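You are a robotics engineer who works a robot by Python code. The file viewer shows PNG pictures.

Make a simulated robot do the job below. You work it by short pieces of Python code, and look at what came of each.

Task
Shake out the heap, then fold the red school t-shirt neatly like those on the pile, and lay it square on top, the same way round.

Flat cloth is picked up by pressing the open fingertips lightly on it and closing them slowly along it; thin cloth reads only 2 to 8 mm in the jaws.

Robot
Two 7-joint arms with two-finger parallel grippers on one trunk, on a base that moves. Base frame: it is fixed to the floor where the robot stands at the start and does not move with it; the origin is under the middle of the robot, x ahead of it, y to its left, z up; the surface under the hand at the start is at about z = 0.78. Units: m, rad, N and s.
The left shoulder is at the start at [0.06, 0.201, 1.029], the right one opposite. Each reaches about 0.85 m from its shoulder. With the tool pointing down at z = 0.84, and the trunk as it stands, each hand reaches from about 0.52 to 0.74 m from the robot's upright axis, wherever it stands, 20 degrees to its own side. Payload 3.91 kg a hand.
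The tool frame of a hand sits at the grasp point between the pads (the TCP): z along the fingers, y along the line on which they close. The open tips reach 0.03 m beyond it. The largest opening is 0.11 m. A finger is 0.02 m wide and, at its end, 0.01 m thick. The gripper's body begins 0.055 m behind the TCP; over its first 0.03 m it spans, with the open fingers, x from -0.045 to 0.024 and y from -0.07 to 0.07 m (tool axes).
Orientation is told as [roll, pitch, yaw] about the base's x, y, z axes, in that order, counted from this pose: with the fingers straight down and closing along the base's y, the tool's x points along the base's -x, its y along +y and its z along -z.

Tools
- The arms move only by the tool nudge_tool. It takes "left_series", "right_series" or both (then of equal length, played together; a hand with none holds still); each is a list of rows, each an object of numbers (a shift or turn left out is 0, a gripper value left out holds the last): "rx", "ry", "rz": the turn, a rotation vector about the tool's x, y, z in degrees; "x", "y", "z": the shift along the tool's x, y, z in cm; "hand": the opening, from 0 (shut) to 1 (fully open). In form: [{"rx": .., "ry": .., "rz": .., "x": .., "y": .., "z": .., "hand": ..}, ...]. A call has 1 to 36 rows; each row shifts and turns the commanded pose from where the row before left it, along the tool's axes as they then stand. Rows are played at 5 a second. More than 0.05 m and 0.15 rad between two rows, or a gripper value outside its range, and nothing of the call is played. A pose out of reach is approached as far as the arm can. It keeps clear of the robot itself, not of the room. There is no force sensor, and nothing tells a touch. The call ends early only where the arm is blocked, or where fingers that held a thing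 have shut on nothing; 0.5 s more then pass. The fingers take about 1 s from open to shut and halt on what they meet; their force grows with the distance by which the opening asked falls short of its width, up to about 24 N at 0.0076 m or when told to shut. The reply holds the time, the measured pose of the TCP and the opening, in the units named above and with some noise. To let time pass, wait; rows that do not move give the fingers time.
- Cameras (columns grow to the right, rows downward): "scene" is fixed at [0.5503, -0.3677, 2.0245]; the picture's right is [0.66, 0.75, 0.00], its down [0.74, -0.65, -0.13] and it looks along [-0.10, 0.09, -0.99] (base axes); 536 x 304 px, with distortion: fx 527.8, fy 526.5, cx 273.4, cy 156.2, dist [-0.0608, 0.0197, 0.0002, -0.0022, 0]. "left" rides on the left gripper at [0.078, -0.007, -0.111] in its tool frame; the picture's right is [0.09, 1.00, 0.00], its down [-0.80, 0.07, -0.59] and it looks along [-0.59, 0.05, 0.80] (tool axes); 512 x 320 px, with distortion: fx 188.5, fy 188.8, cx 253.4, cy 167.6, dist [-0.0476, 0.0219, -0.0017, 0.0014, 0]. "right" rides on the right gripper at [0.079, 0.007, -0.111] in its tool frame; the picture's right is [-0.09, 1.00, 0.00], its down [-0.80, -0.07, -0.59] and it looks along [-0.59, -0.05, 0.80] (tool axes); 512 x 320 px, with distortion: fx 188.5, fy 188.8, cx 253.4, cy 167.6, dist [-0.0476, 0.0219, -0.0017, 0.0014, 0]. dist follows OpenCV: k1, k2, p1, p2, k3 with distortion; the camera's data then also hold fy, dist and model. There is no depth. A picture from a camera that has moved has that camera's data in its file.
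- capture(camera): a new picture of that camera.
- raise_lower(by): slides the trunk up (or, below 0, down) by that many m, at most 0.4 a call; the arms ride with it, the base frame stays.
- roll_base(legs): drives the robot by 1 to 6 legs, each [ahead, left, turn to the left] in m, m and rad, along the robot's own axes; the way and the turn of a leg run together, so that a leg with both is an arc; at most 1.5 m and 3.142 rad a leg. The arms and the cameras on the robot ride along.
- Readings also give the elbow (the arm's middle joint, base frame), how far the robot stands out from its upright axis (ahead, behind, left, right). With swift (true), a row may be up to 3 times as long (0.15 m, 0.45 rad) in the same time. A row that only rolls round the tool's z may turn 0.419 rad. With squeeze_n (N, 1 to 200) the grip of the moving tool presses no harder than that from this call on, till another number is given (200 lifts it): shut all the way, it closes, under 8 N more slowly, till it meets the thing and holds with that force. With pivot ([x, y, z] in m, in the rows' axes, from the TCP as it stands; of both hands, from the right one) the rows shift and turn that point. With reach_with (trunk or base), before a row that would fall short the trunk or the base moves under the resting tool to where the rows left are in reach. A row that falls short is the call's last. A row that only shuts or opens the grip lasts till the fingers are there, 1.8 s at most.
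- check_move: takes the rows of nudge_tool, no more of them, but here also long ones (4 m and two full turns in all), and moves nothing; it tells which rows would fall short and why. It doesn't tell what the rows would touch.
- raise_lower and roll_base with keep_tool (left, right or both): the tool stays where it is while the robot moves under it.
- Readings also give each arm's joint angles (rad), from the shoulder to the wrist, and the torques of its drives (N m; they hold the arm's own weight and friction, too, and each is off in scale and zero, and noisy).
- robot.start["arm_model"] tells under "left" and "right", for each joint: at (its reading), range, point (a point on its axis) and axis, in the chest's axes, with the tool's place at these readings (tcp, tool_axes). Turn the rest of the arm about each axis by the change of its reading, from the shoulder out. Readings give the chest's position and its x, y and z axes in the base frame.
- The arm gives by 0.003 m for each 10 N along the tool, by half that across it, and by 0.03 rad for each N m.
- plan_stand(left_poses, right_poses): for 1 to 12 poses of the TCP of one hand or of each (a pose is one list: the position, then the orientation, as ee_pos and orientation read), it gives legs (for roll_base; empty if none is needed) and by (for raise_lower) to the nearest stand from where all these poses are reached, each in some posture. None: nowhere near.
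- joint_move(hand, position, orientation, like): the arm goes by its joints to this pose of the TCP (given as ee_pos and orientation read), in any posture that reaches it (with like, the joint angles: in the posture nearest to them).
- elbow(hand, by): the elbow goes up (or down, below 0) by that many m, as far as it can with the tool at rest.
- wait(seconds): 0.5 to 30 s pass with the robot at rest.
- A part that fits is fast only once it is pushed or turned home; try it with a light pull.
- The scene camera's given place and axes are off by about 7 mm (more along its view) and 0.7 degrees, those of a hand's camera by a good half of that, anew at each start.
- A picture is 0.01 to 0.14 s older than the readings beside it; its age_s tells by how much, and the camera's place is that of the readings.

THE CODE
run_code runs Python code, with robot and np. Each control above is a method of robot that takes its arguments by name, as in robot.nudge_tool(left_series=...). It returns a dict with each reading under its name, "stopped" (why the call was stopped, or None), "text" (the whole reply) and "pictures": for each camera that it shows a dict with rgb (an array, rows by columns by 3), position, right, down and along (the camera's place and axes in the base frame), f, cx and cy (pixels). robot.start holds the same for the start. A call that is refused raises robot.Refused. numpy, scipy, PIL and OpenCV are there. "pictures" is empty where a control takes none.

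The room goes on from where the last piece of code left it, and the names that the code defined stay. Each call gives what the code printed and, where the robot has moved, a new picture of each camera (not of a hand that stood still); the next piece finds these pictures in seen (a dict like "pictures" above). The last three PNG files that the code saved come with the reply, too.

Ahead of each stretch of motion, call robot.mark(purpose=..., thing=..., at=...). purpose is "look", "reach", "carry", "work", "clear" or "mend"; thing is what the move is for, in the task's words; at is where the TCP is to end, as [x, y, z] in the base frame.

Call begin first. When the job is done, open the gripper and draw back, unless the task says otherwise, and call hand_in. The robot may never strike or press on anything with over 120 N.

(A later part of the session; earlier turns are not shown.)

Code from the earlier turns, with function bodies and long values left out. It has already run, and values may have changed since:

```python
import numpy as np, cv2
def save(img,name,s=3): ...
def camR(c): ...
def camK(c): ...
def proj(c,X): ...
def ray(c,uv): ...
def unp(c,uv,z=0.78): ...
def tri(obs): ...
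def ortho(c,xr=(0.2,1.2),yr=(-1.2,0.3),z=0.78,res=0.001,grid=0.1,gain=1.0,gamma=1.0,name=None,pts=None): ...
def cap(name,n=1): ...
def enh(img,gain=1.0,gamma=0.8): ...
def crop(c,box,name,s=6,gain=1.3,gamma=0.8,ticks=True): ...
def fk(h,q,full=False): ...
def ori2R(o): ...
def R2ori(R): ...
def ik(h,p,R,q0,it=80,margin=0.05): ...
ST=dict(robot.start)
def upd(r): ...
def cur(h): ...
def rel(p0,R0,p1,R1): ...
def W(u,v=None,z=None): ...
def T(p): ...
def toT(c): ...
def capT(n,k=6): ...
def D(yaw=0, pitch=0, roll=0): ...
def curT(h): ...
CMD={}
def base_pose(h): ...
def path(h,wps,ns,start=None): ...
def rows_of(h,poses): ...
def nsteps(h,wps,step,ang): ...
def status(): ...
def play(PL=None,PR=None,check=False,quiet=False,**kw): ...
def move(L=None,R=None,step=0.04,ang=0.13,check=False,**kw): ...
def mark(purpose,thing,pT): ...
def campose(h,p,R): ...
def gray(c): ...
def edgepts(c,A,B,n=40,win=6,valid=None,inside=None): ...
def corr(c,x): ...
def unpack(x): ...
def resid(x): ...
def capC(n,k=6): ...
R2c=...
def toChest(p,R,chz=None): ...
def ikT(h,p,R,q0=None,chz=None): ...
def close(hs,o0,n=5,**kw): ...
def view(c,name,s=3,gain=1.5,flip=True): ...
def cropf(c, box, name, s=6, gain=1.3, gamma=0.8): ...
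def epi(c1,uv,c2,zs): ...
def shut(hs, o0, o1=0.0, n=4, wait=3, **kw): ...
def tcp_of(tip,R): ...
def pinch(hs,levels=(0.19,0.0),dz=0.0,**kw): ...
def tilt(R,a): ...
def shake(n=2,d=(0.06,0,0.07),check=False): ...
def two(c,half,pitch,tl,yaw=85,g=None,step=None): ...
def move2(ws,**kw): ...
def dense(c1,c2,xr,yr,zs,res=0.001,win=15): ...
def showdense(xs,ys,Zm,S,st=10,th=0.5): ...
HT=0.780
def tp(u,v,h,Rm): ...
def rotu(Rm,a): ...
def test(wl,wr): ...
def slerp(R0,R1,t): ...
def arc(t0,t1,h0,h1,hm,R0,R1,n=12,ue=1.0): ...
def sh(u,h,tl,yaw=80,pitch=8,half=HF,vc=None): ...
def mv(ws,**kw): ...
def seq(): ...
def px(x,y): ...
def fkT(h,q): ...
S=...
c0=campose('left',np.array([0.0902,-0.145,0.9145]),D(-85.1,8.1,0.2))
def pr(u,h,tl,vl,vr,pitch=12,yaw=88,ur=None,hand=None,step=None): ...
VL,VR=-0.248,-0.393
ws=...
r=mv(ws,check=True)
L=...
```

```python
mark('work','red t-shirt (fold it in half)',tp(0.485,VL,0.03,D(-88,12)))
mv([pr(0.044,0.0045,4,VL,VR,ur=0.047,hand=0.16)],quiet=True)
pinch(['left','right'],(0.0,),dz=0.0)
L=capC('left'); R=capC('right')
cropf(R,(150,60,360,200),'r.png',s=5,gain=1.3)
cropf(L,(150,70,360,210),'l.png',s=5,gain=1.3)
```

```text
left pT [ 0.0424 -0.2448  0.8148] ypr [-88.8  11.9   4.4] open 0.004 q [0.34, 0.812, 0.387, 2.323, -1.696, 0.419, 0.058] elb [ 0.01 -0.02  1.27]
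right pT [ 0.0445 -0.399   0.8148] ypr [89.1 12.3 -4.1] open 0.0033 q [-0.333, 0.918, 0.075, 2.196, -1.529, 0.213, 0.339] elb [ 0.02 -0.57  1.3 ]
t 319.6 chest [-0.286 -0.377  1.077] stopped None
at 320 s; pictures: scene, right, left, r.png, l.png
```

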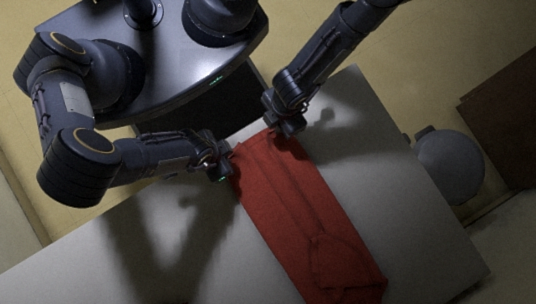

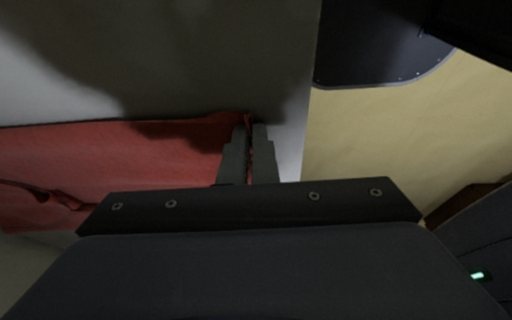

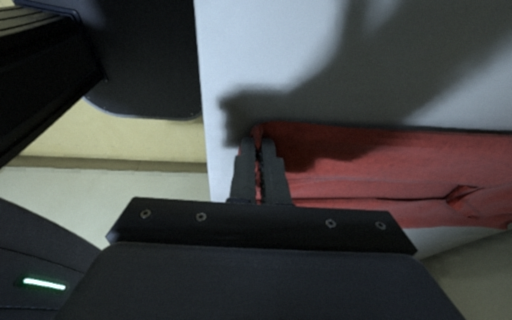

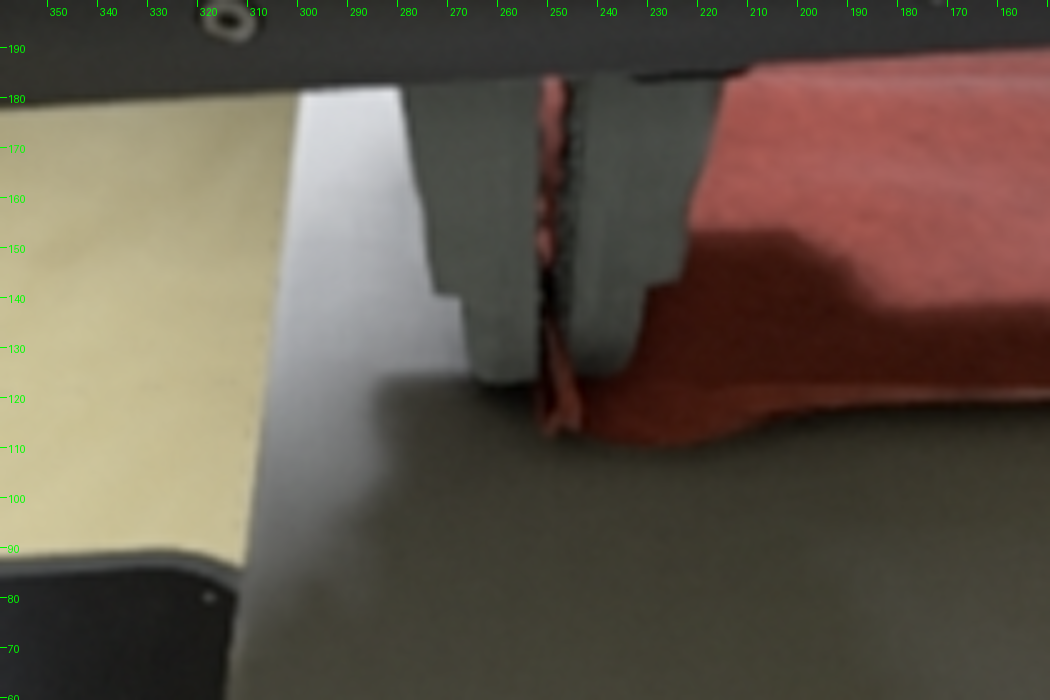

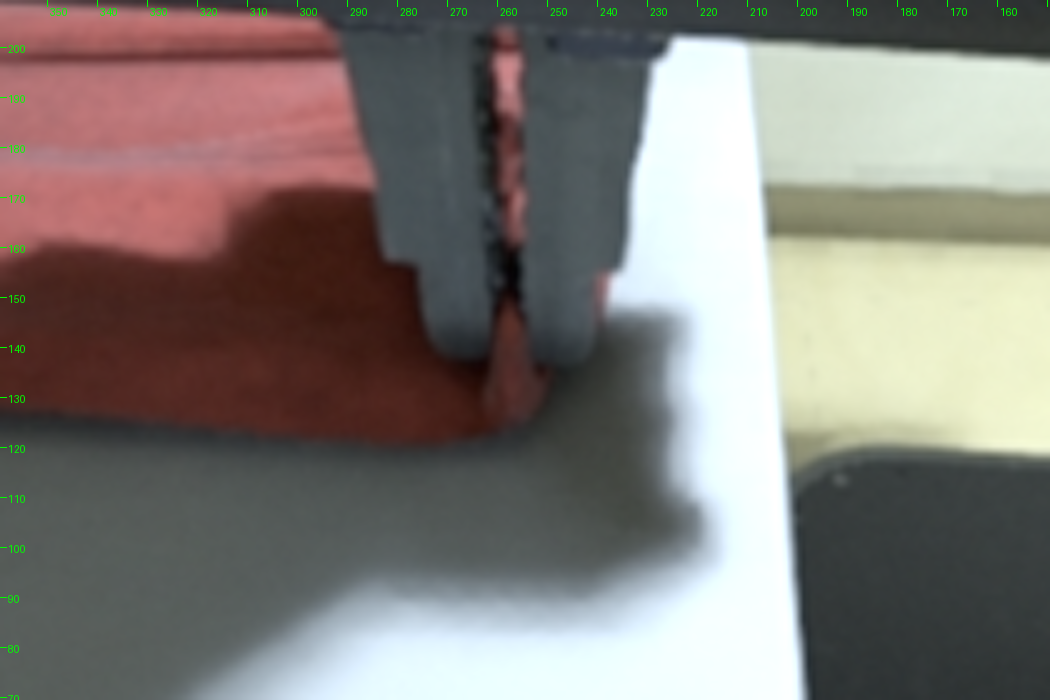

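```python
ws=[]
for ph in np.radians(np.linspace(8,77,9)):
    s=ph/np.pi
    u=0.275-0.229*np.cos(ph); h=0.005+0.195*np.sin(ph)
    ws.append(pr(u,h,4-14*s,VL+0.008*s,VR+0.008*s,ur=u+0.003))
r=mv(ws,check=True); print(r['text'][:400])
if 'every row' in r['text']:
    mv(ws)
    upd(robot.roll_base(legs=[[0.10,0,0]])); CMD.clear(); status()
    L=capC('left',k=3); R=capC('right',k=3); S=capC('scene',k=3)
    ortho(S,xr=(-0.05,0.6),yr=(-0.7,0.0),z=HT+0.008,res=0.0007,grid=0.05,gain=1.5,name='o.png')
    view(L,'l.png',s=2,gain=1.5); view(R,'r.png',s=2)
```

```text
9 rows: every row is in reach
every row is in reach
left pT [ 0.225  -0.2402  1.0044] ypr [-87.4  11.9  -2. ] open 0.004 q [0.377, 0.747, 0.808, 1.518, -0.691, 1.222, -0.927] elb [-0.01 -0.01  1.28]
right pT [ 0.2274 -0.3952  1.0038] ypr [88.  12.2  2.2] open 0.0033 q [0.017, 0.853, 0.646, 1.405, -0.634, 1.178, -0.771] elb [ 0.03 -0.66  1.28]
t 321.9 chest [-0.285 -0.378  1.078] stopped None
left pT [ 0.3243 -0.2397  1.0037] ypr [-87.4  11.9  -2. ] open 0.004 q [0.379, 0.747, 0.808, 1.52, -0.691, 1.22, -0.927] elb [ 0.09 -0.01  1.28]
right pT [ 0.3273 -0.3949  1.0032] ypr [88.  12.2  2.2] open 0.0033 q [0.017, 0.853, 0.646, 1.405, -0.634, 1.176, -0.771] elb [ 0.13 -0.66  1.28]
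t 323.5 chest [-0.185 -0.378  1.078] stopped None
at 324 s; pictures: scene, right, left, o.png, l.png, r.png
```

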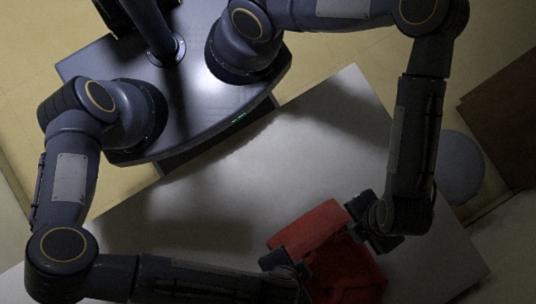

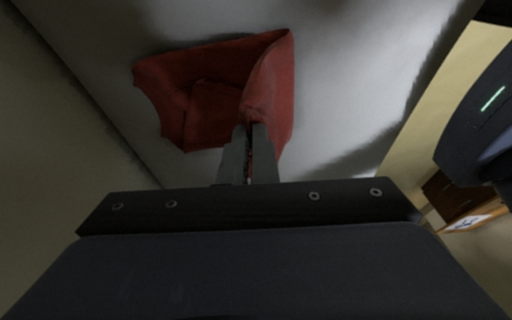

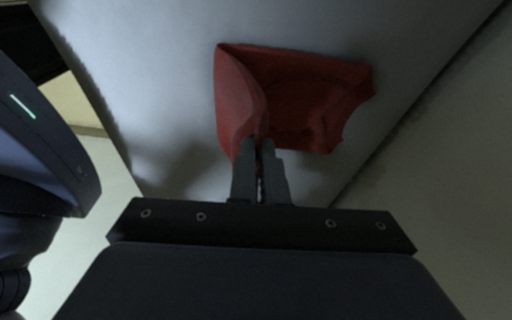

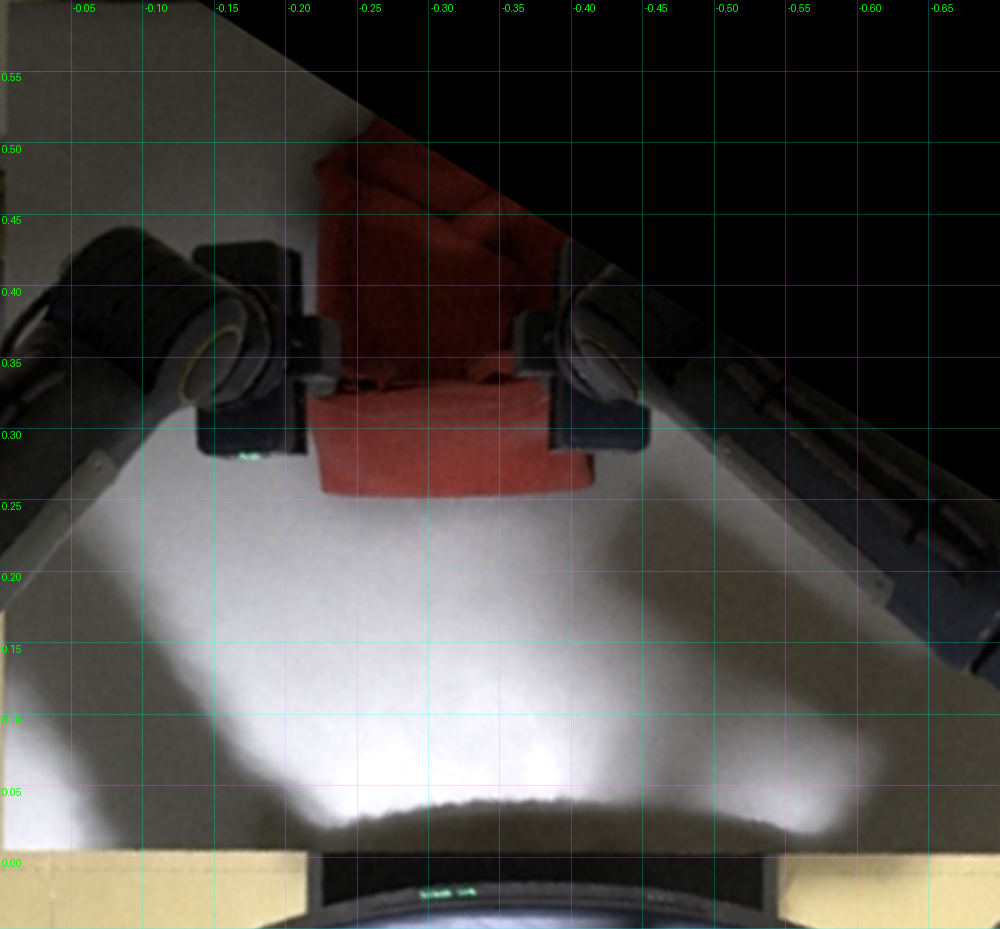

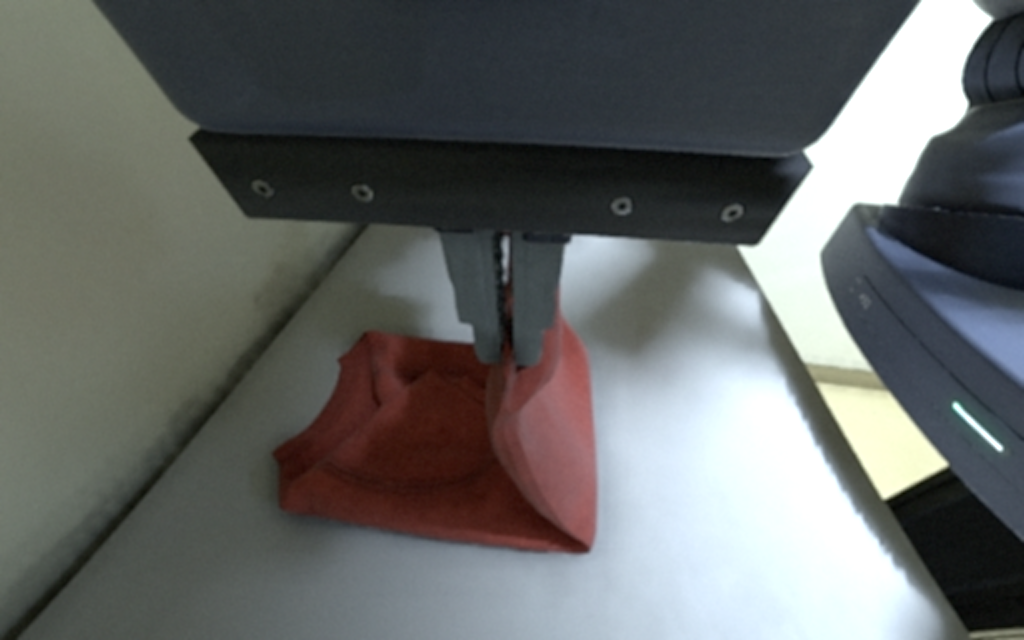

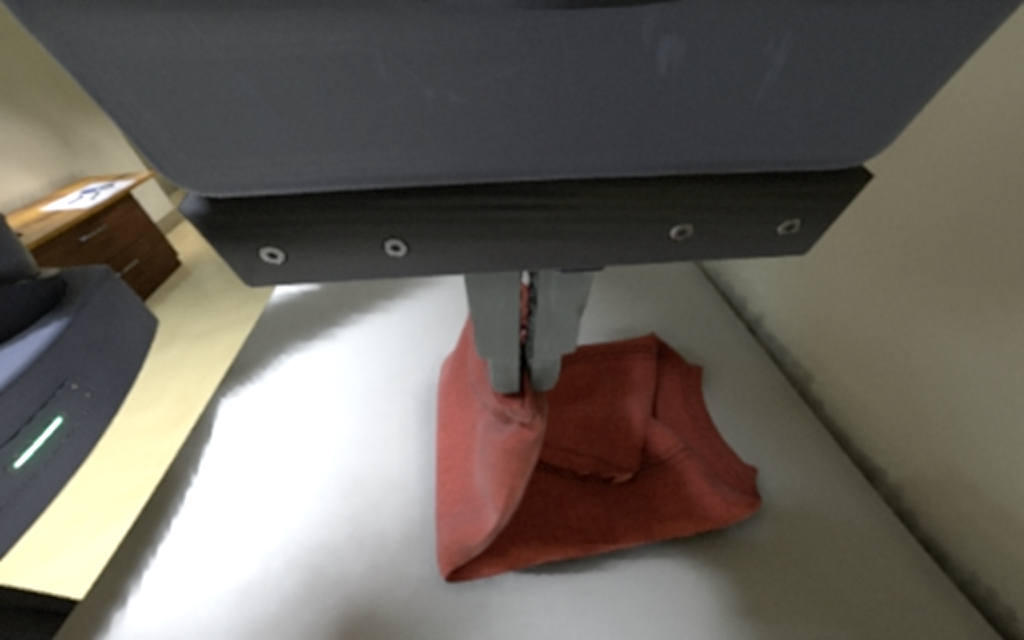

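```python
def pr2(u,h,tl,**kw): return pr(u,h,tl,VL+0.007,VR+0.007,ur=u+0.005,**kw)
ws=[pr2(0.375,0.18,-3),pr2(0.42,0.145,-3),pr2(0.452,0.10,-3),pr2(0.470,0.06,-3),pr2(0.476,0.04,-3)]
r=mv(ws,step=0.03,check=True); print(r['text'][:400])
if 'every row' in r['text']:
    mv(ws,step=0.03)
    L=capC('left',k=4); R=capC('right',k=4); S=capC('scene',k=4)
    ortho(S,xr=(0.2,0.56),yr=(-0.48,-0.14),z=HT+0.015,res=0.0004,grid=0.02,gain=2.0,name='o.png')
    view(L,'l.png',s=2,gain=1.8); view(R,'r.png',s=2,gain=1.8)
```

```text
9 rows: every row is in reach
every row is in reach
left pT [ 0.4771 -0.235   0.8495] ypr [-87.2  11.7  -3. ] open 0.004 q [0.188, 1.346, 0.632, 0.7, -0.792, 1.3, -1.25] elb [ 0.2  -0.09  1.13]
right pT [ 0.4818 -0.3926  0.8508] ypr [87.4 11.7  3. ] open 0.0033 q [-0.098, 1.497, 0.527, 0.457, -0.682, 1.339, -1.159] elb [ 0.21 -0.56  1.11]
t 326.9 chest [-0.185 -0.378  1.078] stopped None
at 327 s; pictures: scene, right, left, o.png, l.png, r.png
```

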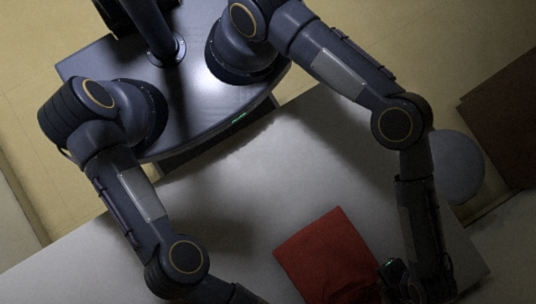

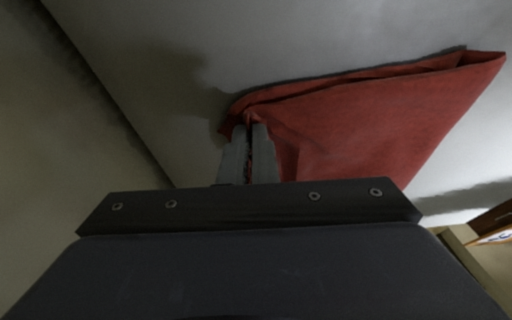

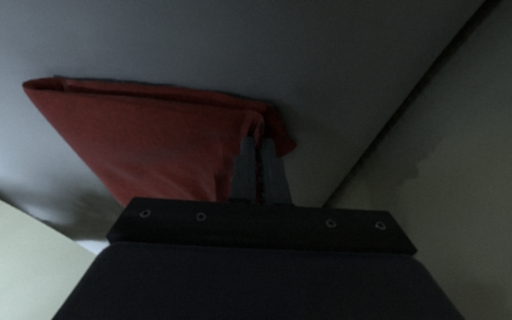

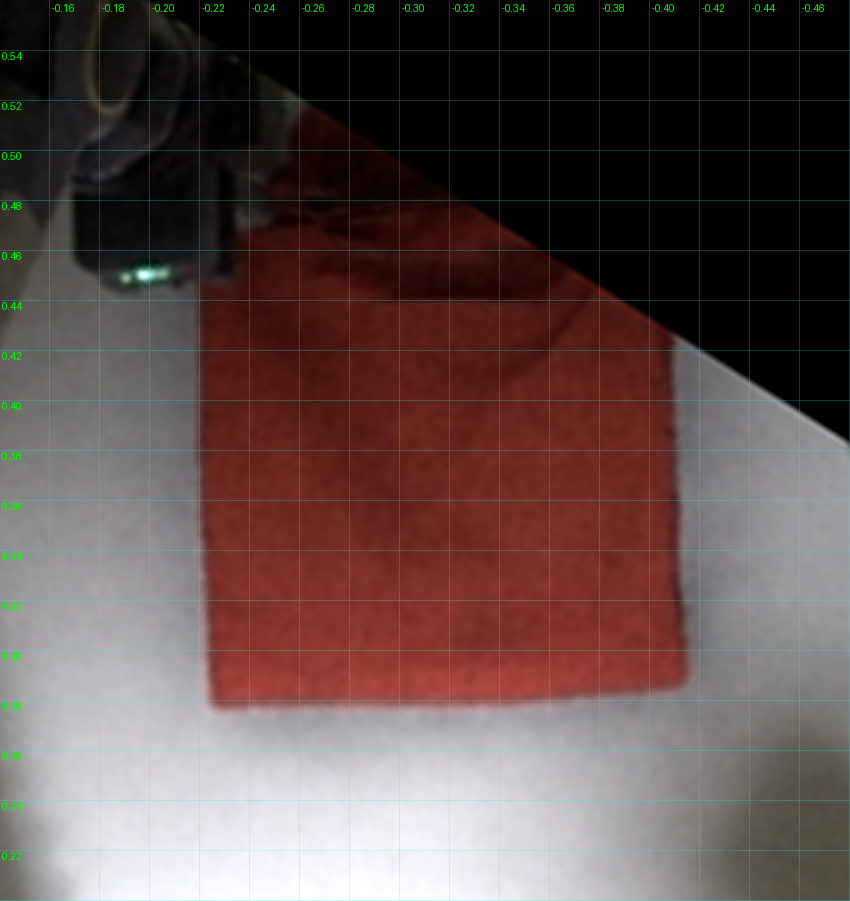

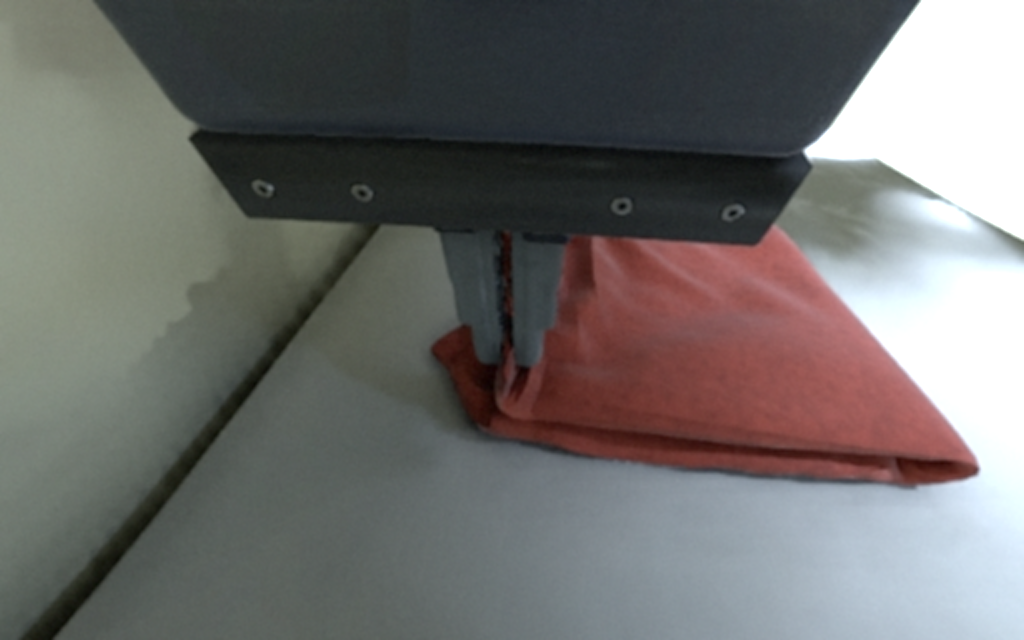

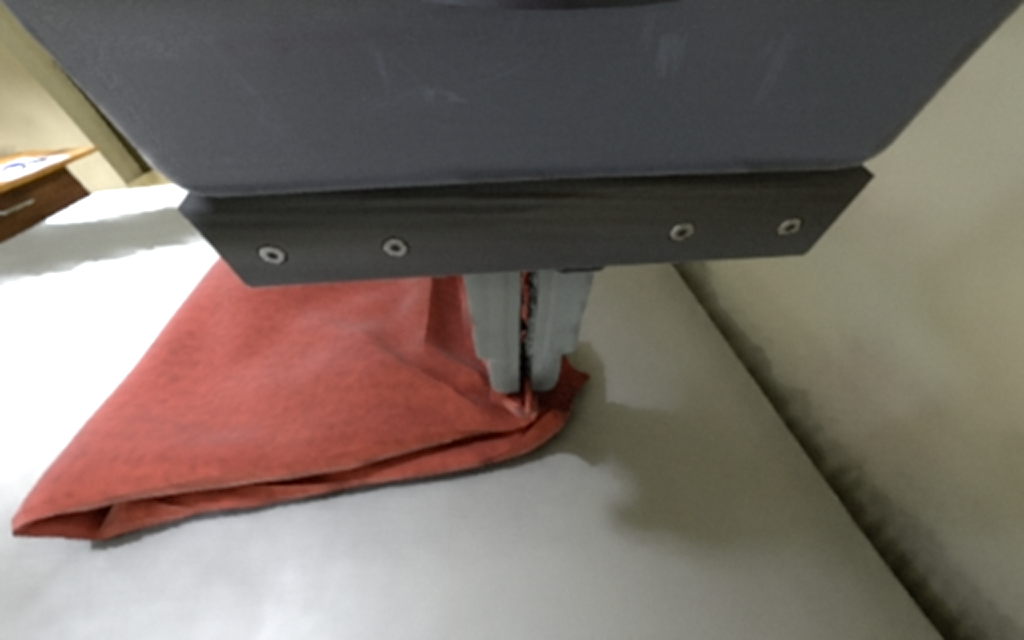

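```python
print('collar tip L',np.round(unp(L,px(433,349),HT+0.004),3),'corner L',np.round(unp(L,px(478,428),HT+0.008),3))
print('collar tip R',np.round(unp(R,px(589,376),HT+0.004),3),'corner R',np.round(unp(R,px(560,428),HT+0.008),3))
ws=[pr2(0.477,0.024,-3)]
ws2=[pr2(0.480,0.025,-2,hand=0.22)]
ws3=[pr2(0.497,0.026,2,hand=0.25),pr2(0.512,0.034,6,hand=0.3),pr2(0.505,0.075,6,hand=0.36)]
r=mv(ws+ws2+ws3,step=0.02,check=True); print(r['text'][:400])
if 'every row' in r['text']:
    mv(ws,step=0.012,quiet=True); mv(ws2,quiet=True); mv(ws3,step=0.015)
    L=capC('left'); R=capC('right'); S=capC('scene')
    ortho(S,xr=(0.2,0.56),yr=(-0.48,-0.14),z=HT+0.015,res=0.0004,grid=0.02,gain=2.0,name='o.png')
    view(L,'l.png',s=2,gain=1.8); view(R,'r.png',s=2,gain=1.8)
```

```text
collar tip L [[ 0.52  -0.263  0.784]] corner L [[ 0.487 -0.219  0.788]]
collar tip R [[ 0.516 -0.367  0.784]] corner R [[ 0.495 -0.395  0.788]]
7 rows: every row is in reach
every row is in reach
left pT [ 0.5019 -0.2343  0.8842] ypr [-89.1  12.1   6. ] open 0.0399 q [0.195, 1.276, 0.667, 0.757, -0.85, 1.194, -1.234] elb [ 0.19 -0.08  1.15]
right pT [ 0.506  -0.393   0.8852] ypr [89.3 12.3 -5.9] open 0.0393 q [-0.099, 1.407, 0.503, 0.546, -0.702, 1.208, -1.145] elb [ 0.2  -0.57  1.14]
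t 330.5 chest [-0.185 -0.378  1.078] stopped None
at 330 s; pictures: scene, right, left, o.png, l.png, r.png
```

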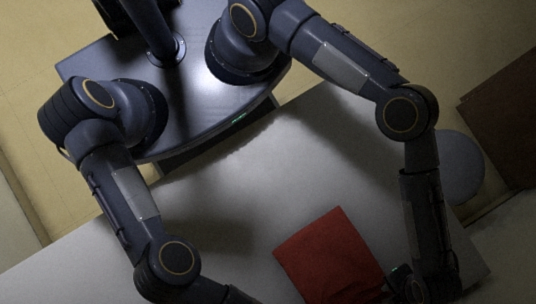

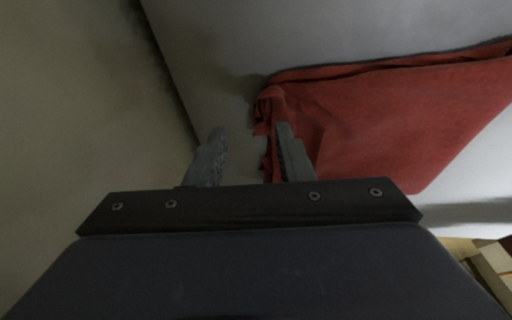

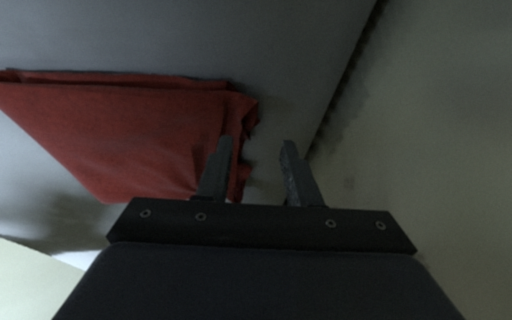

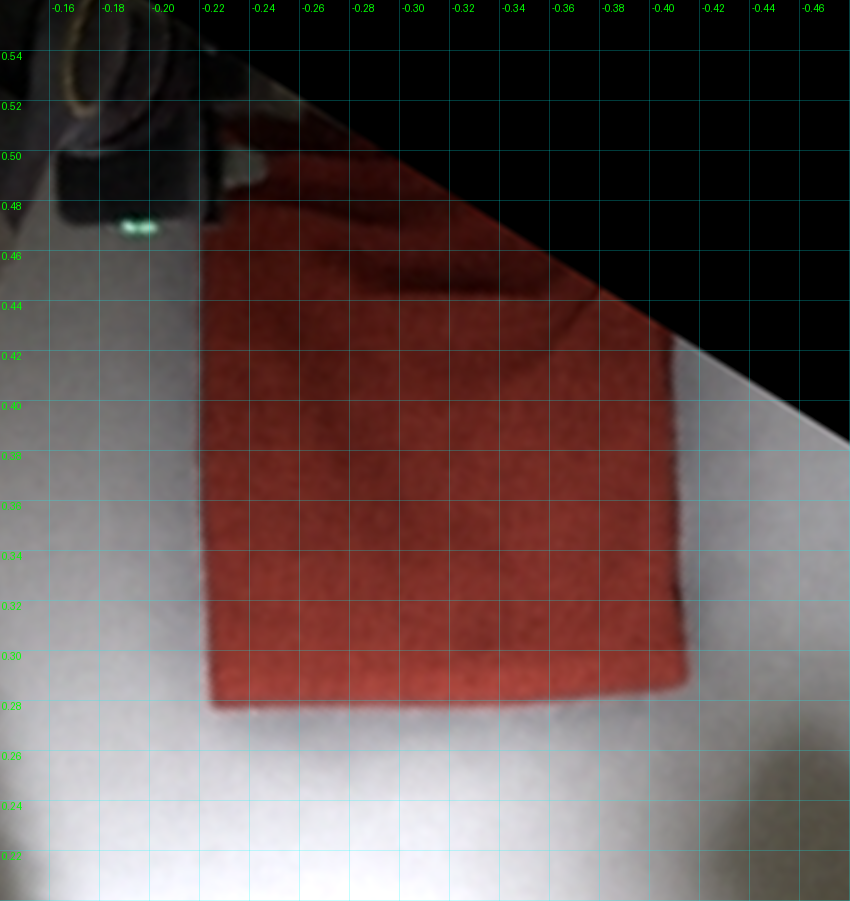

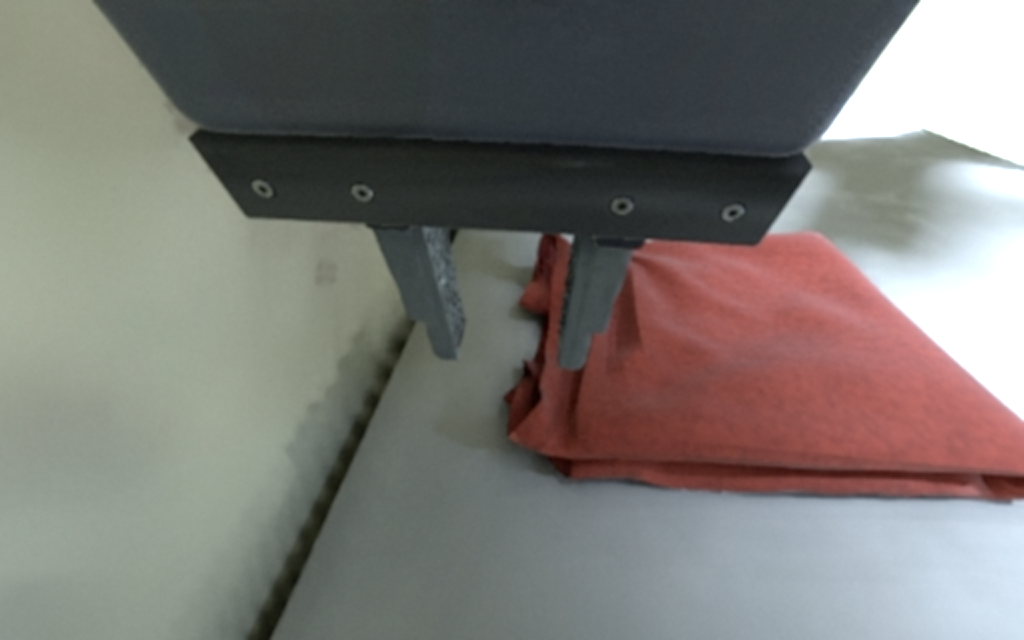

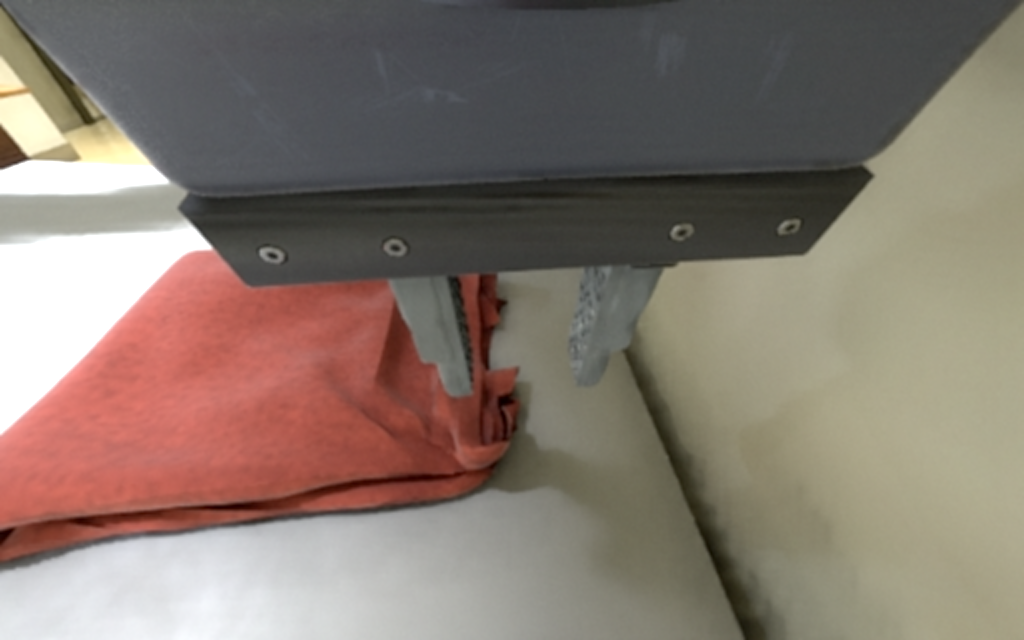

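```python
cropf(L,(200,70,290,210),'l.png',s=7,gain=2.2)
cropf(R,(230,60,330,190),'r.png',s=7,gain=1.8)
ortho(L,xr=(0.42,0.56),yr=(-0.42,-0.19),z=HT+0.012,res=0.00025,grid=0.02,gain=2.4,name='o.png')
for q in [(509,436),(570,478),(505,398),(525,360)]:
    print(q,[np.round(unp(L,px(*q),HT+z)[0],3) for z in (0.004,0.012,0.02)])
for q in [(519,368),(518,402),(508,447),(485,485),(462,466)]:
    print(q,[np.round(unp(R,px(*q),HT+z)[0],3) for z in (0.004,0.012,0.02)])
```

```text
(509, 436) [array([ 0.514, -0.239,  0.784]), array([ 0.512, -0.234,  0.792]), array([ 0.511, -0.23 ,  0.8  ])]
(570, 478) [array([ 0.48 , -0.218,  0.784]), array([ 0.48 , -0.214,  0.792]), array([ 0.48 , -0.211,  0.8  ])]
(505, 398) [array([ 0.519, -0.263,  0.784]), array([ 0.518, -0.258,  0.792]), array([ 0.516, -0.252,  0.8  ])]
(525, 360) [array([ 0.51 , -0.293,  0.784]), array([ 0.509, -0.286,  0.792]), array([ 0.508, -0.279,  0.8  ])]
(519, 368) [array([ 0.522, -0.327,  0.784]), array([ 0.52 , -0.333,  0.792]), array([ 0.519, -0.34 ,  0.8  ])]
(518, 402) [array([ 0.518, -0.353,  0.784]), array([ 0.517, -0.358,  0.792]), array([ 0.515, -0.364,  0.8  ])]
(508, 447) [array([ 0.509, -0.381,  0.784]), array([ 0.508, -0.385,  0.792]), array([ 0.507, -0.389,  0.8  ])]
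(485, 485) [array([ 0.496, -0.4  ,  0.784]), array([ 0.495, -0.404,  0.792]), array([ 0.495, -0.407,  0.8  ])]
(462, 466) [array([ 0.484, -0.39 ,  0.784]), array([ 0.485, -0.394,  0.792]), array([ 0.485, -0.397,  0.8  ])]
at 330 s; pictures: l.png, r.png, o.png
```

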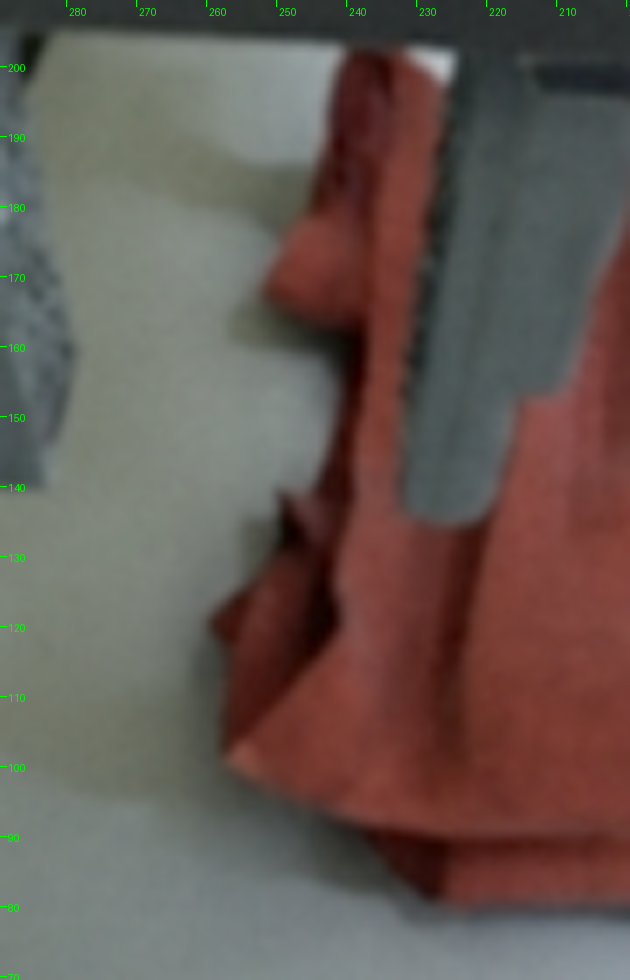

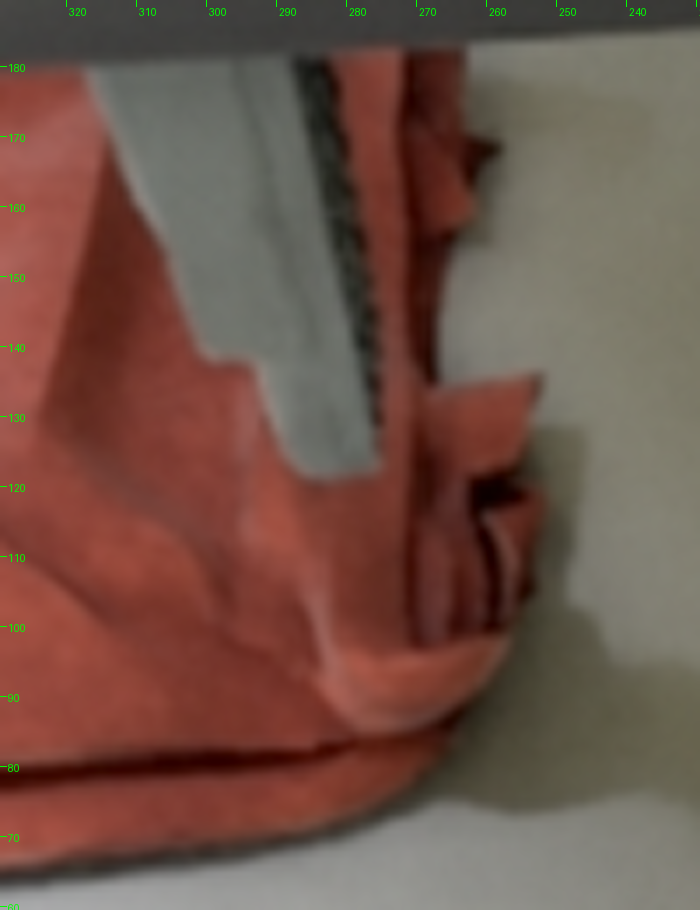

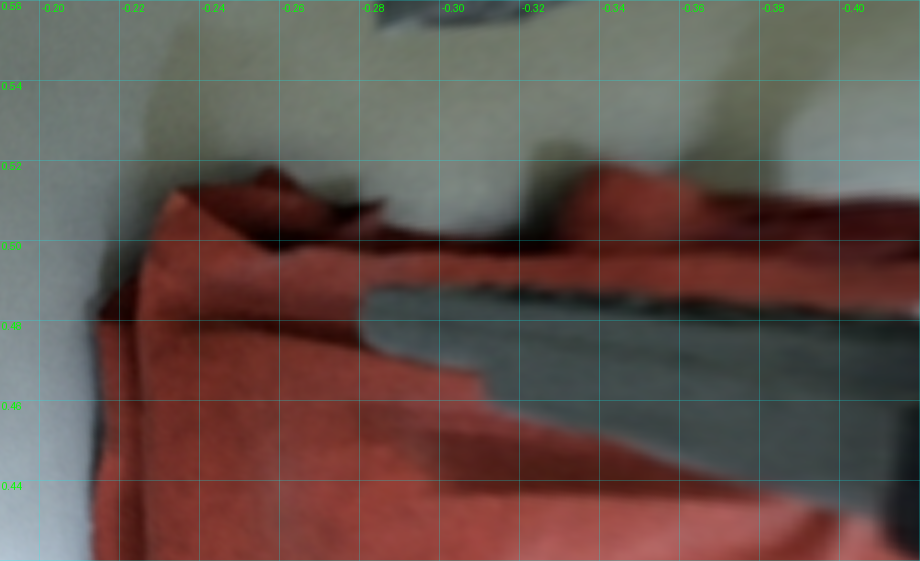

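```python
CL,CR=-0.246,-0.386
for tl in [-7,-5,-3]:
    for pit in [12,18]:
        ws=[pr(0.496,0.04,tl,CL,CR,pitch=pit,ur=0.499,hand=0.51),pr(0.496,0.006,tl,CL,CR,pitch=pit,ur=0.499,hand=0.51)]
        r=mv(ws,check=True); print(tl,pit,r['text'][:160])
```

```text
3 rows: right hand would fall short: row 2, 3 (row 2: joint 4 at its end (1 is at the shoulder); short by 0.014 m and 0.087 rad; no clear posture reaches the last pose from here; it does with the base 0.1 m ahead and 0.0 to the left; it does with the tool turned by [-0.122, -0.506, -0.105] rad about the base axes; with reach_with the robot looks for a place from which the rows are in reach)
-7 12 right hand would fall short: row 2, 3 (row 2: joint 4 at its end (1 is at the shoulder); short by 0.014 m and 0.087 rad; no clear posture reaches the last pose 
3 rows: right hand would fall short: row 2, 3 (row 2: joint 4 at its end (1 is at the shoulder); short by 0.009 m and 0.07 rad; no clear posture reaches the last pose from here; it does with the base 0.1 m ahead and 0.0 to the left; it does with the tool turned by [-0.122, -0.489, -0.157] rad about the base axes; with reach_with the robot looks for a place from which the rows are in reach)
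-7 18 right hand would fall short: row 2, 3 (row 2: joint 4 at its end (1 is at the shoulder); short by 0.009 m and 0.07 rad; no clear posture reaches the last pose f
3 rows: right hand would fall short: row 2 (row 2: joint 4 at its end (1 is at the shoulder); short by 0.009 m and 0.052 rad; no clear posture reaches the last pose from here; it does with the base 0.1 m ahead and 0.0 to the left; it does with the tool turned by [-0.105, -0.506, -0.105] rad about the base axes; with reach_with the robot looks for a place from which the rows are in reach)
-5 12 right hand would fall short: row 2 (row 2: joint 4 at its end (1 is at the shoulder); short by 0.009 m and 0.052 rad; no clear posture reaches the last pose fro
3 rows: right hand would fall short: row 2 (row 2: joint 4 at its end (1 is at the shoulder); short by 0.003 m and 0.017 rad; no clear posture reaches the last pose from here; it does with the base 0.1 m ahead and 0.0 to the left; it does with the tool turned by [-0.105, -0.489, -0.157] rad about the base axes; with reach_with the robot looks for a place from which the rows are in reach)
-5 18 right hand would fall short: row 2 (row 2: joint 4 at its end (1 is at the shoulder); short by 0.003 m and 0.017 rad; no clear posture reaches the last pose fro
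3 rows: right hand would fall short: row 3 (row 3: joint 4 at its end (1 is at the shoulder); short by 0.023 m and 0.0 rad; the last pose is in reach with the trunk moved by -0.05 m; with reach_with the robot looks for a place from which the rows are in reach)
-3 12 right hand would fall short: row 3 (row 3: joint 4 at its end (1 is at the shoulder); short by 0.023 m and 0.0 rad; the last pose is in reach with the trunk mov
3 rows: every row is in reach
-3 18 every row is in reach
at 330 s; pictures: scene
```

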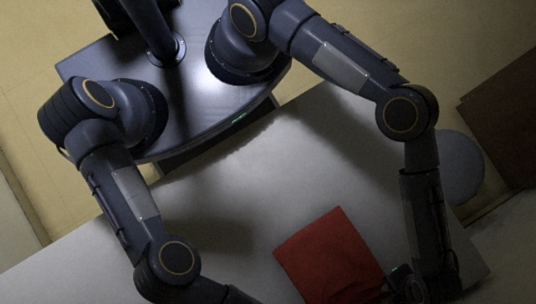

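```python
c0=campose('left',np.array([0.3243,-0.2397,1.0037]),D(-87.4,11.9,-2.0))
cc=dict(L); cc.update({k:v for k,v in c0.items() if k in('position','right','down','along')})
o=np.array(cc['position'])
for q in [(977,427),(823,260),(850,335),(890,400),(945,468),(1020,545)]:
    d=np.array(ray(cc,px(*q))).reshape(-1)[-3:]
    print(q,[np.round(o+(uu-o[0])/d[0]*d,3).tolist() for uu in (-0.002,-0.02,-0.04)])
```

```text
(977, 427) [[-0.002, -0.318, 0.877], [-0.02, -0.328, 0.865], [-0.04, -0.34, 0.851]]
(823, 260) [[-0.002, -0.53, 0.874], [-0.02, -0.552, 0.861], [-0.04, -0.577, 0.847]]
(850, 335) [[-0.002, -0.439, 0.845], [-0.02, -0.456, 0.83], [-0.04, -0.475, 0.814]]
(890, 400) [[-0.002, -0.366, 0.838], [-0.02, -0.379, 0.823], [-0.04, -0.393, 0.807]]
(945, 468) [[-0.002, -0.306, 0.84], [-0.02, -0.315, 0.825], [-0.04, -0.326, 0.809]]
(1020, 545) [[-0.002, -0.257, 0.845], [-0.02, -0.264, 0.831], [-0.04, -0.271, 0.815]]
at 330 s; pictures: none, as the robot has not moved
```

```python
mark('reach','folded red t-shirt (its collar end)',tp(0.496,CL,0.006,D(-88,12)))
upd(robot.roll_base(legs=[[0.04,0,0]],keep_tool='both')); CMD.clear(); status()
ws=[pr(0.496,0.04,-7,CL,CR,pitch=12,ur=0.499,hand=0.51,step=0.02),pr(0.496,0.0075,-7,CL,CR,pitch=12,ur=0.499,hand=0.51,step=0.012)]
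r=mv(ws,check=True); print(r['text'][:200])
if 'every row' in r['text']:
    mv(ws)
    L=capC('left'); R=capC('right')
    cropf(R,(170,60,360,190),'r.png',s=5,gain=1.8)
    cropf(L,(150,70,340,205),'l.png',s=5,gain=2.2)
```

```text
left pT [ 0.5019 -0.2353  0.8855] ypr [-89.2  12.1   6.1] open 0.0399 q [0.269, 1.154, 0.654, 1.045, -0.857, 1.08, -1.121] elb [ 0.21 -0.05  1.18]
right pT [ 0.5063 -0.3942  0.8864] ypr [89.2 12.3 -6. ] open 0.0393 q [-0.031, 1.267, 0.525, 0.888, -0.763, 1.073, -0.995] elb [ 0.23 -0.61  1.18]
t 332.0 chest [-0.144 -0.378  1.078] stopped None
5 rows: every row is in reach
every row is in reach
left pT [ 0.4992 -0.2392  0.817 ] ypr [-86.6  11.8  -7.2] open 0.0558 q [0.206, 1.393, 0.621, 0.714, -0.784, 1.309, -1.241] elb [ 0.24 -0.09  1.11]
right pT [ 0.5033 -0.3921  0.8167] ypr [86.4 11.7  7.4] open 0.0564 q [-0.075, 1.546, 0.534, 0.471, -0.675, 1.347, -1.15] elb [ 0.25 -0.56  1.09]
t 333.5 chest [-0.144 -0.378  1.078] stopped None
at 333 s; pictures: scene, right, left, r.png, l.png
```

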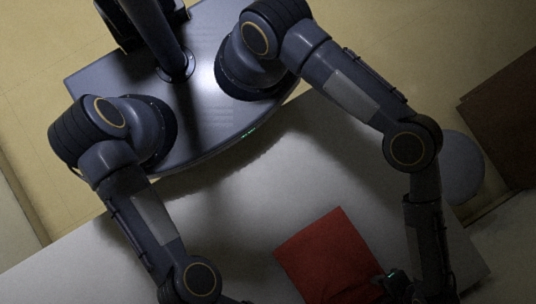

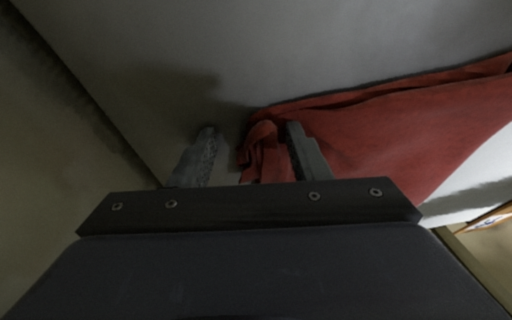

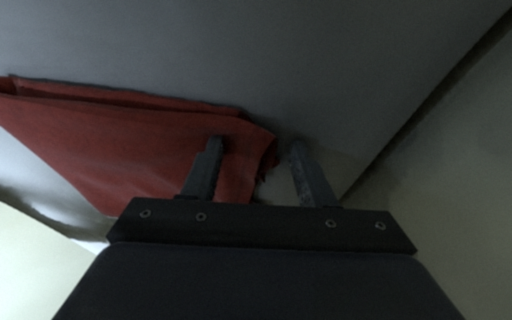

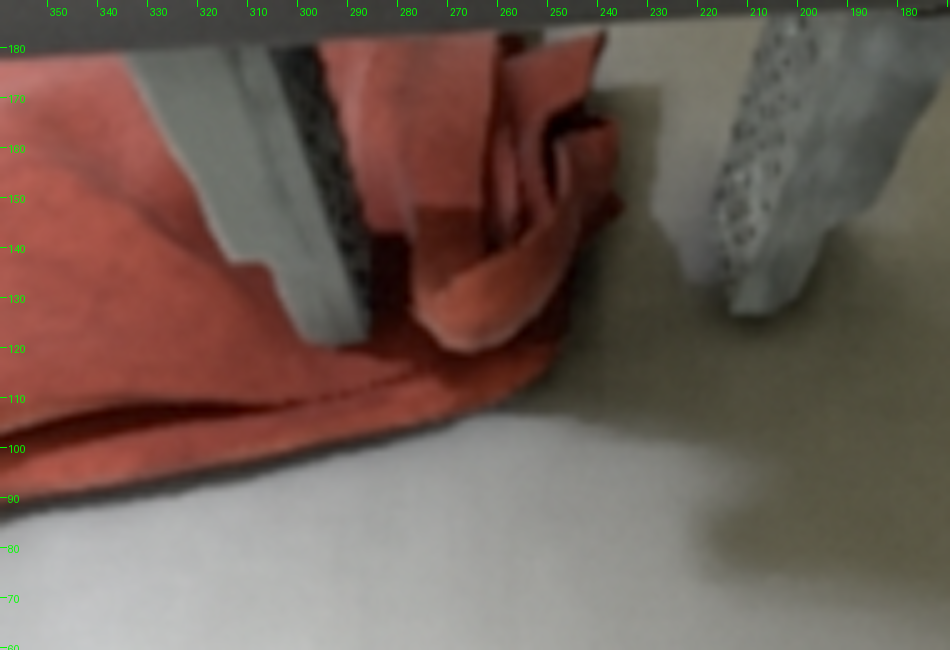

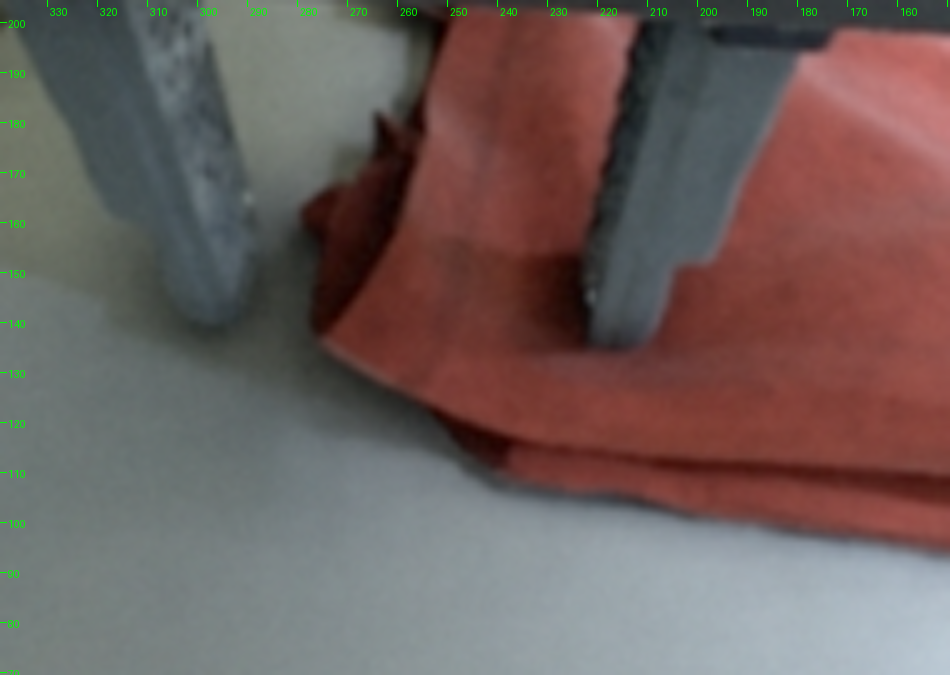

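```python
mark('carry','folded red t-shirt',np.array([0.29,-0.74,0.88]))
ws=[]
for k,(o_,hh) in enumerate([(0.45,0.007),(0.39,0.0065),(0.33,0.006),(0.27,0.0058),(0.21,0.0055),(0.15,0.0055)]):
    du=-0.0027*(k+1)
    ws.append(pr(0.496+du,hh,-7,CL,CR,pitch=12,ur=0.499+du,hand=o_))
mv(ws)
pinch(['left','right'],(0.0,),dz=0.0)
L=capC('left'); R=capC('right')
cropf(R,(170,60,360,190),'r.png',s=5,gain=1.8)
cropf(L,(150,70,340,205),'l.png',s=5,gain=2.2)
```

```text
left pT [ 0.485  -0.2393  0.8169] ypr [-86.4  11.7  -7.1] open 0.0155 q [0.234, 1.347, 0.614, 0.829, -0.785, 1.26, -1.197] elb [ 0.23 -0.08  1.12]
right pT [ 0.4875 -0.3925  0.8172] ypr [86.5 11.7  6.9] open 0.0152 q [-0.038, 1.473, 0.524, 0.654, -0.682, 1.26, -1.087] elb [ 0.25 -0.58  1.11]
t 335.1 chest [-0.145 -0.378  1.078] stopped None
left pT [ 0.4841 -0.2395  0.8171] ypr [-86.4  11.8  -7.1] open 0.0079 q [0.236, 1.346, 0.614, 0.836, -0.784, 1.257, -1.196] elb [ 0.23 -0.08  1.12]
right pT [ 0.4872 -0.3924  0.8173] ypr [86.4 11.5  6.9] open 0.005 q [-0.04, 1.471, 0.52, 0.656, -0.682, 1.26, -1.082] elb [ 0.25 -0.58  1.11]
t 340.2 chest [-0.145 -0.378  1.078] stopped None
at 340 s; pictures: scene, right, left, r.png, l.png
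```

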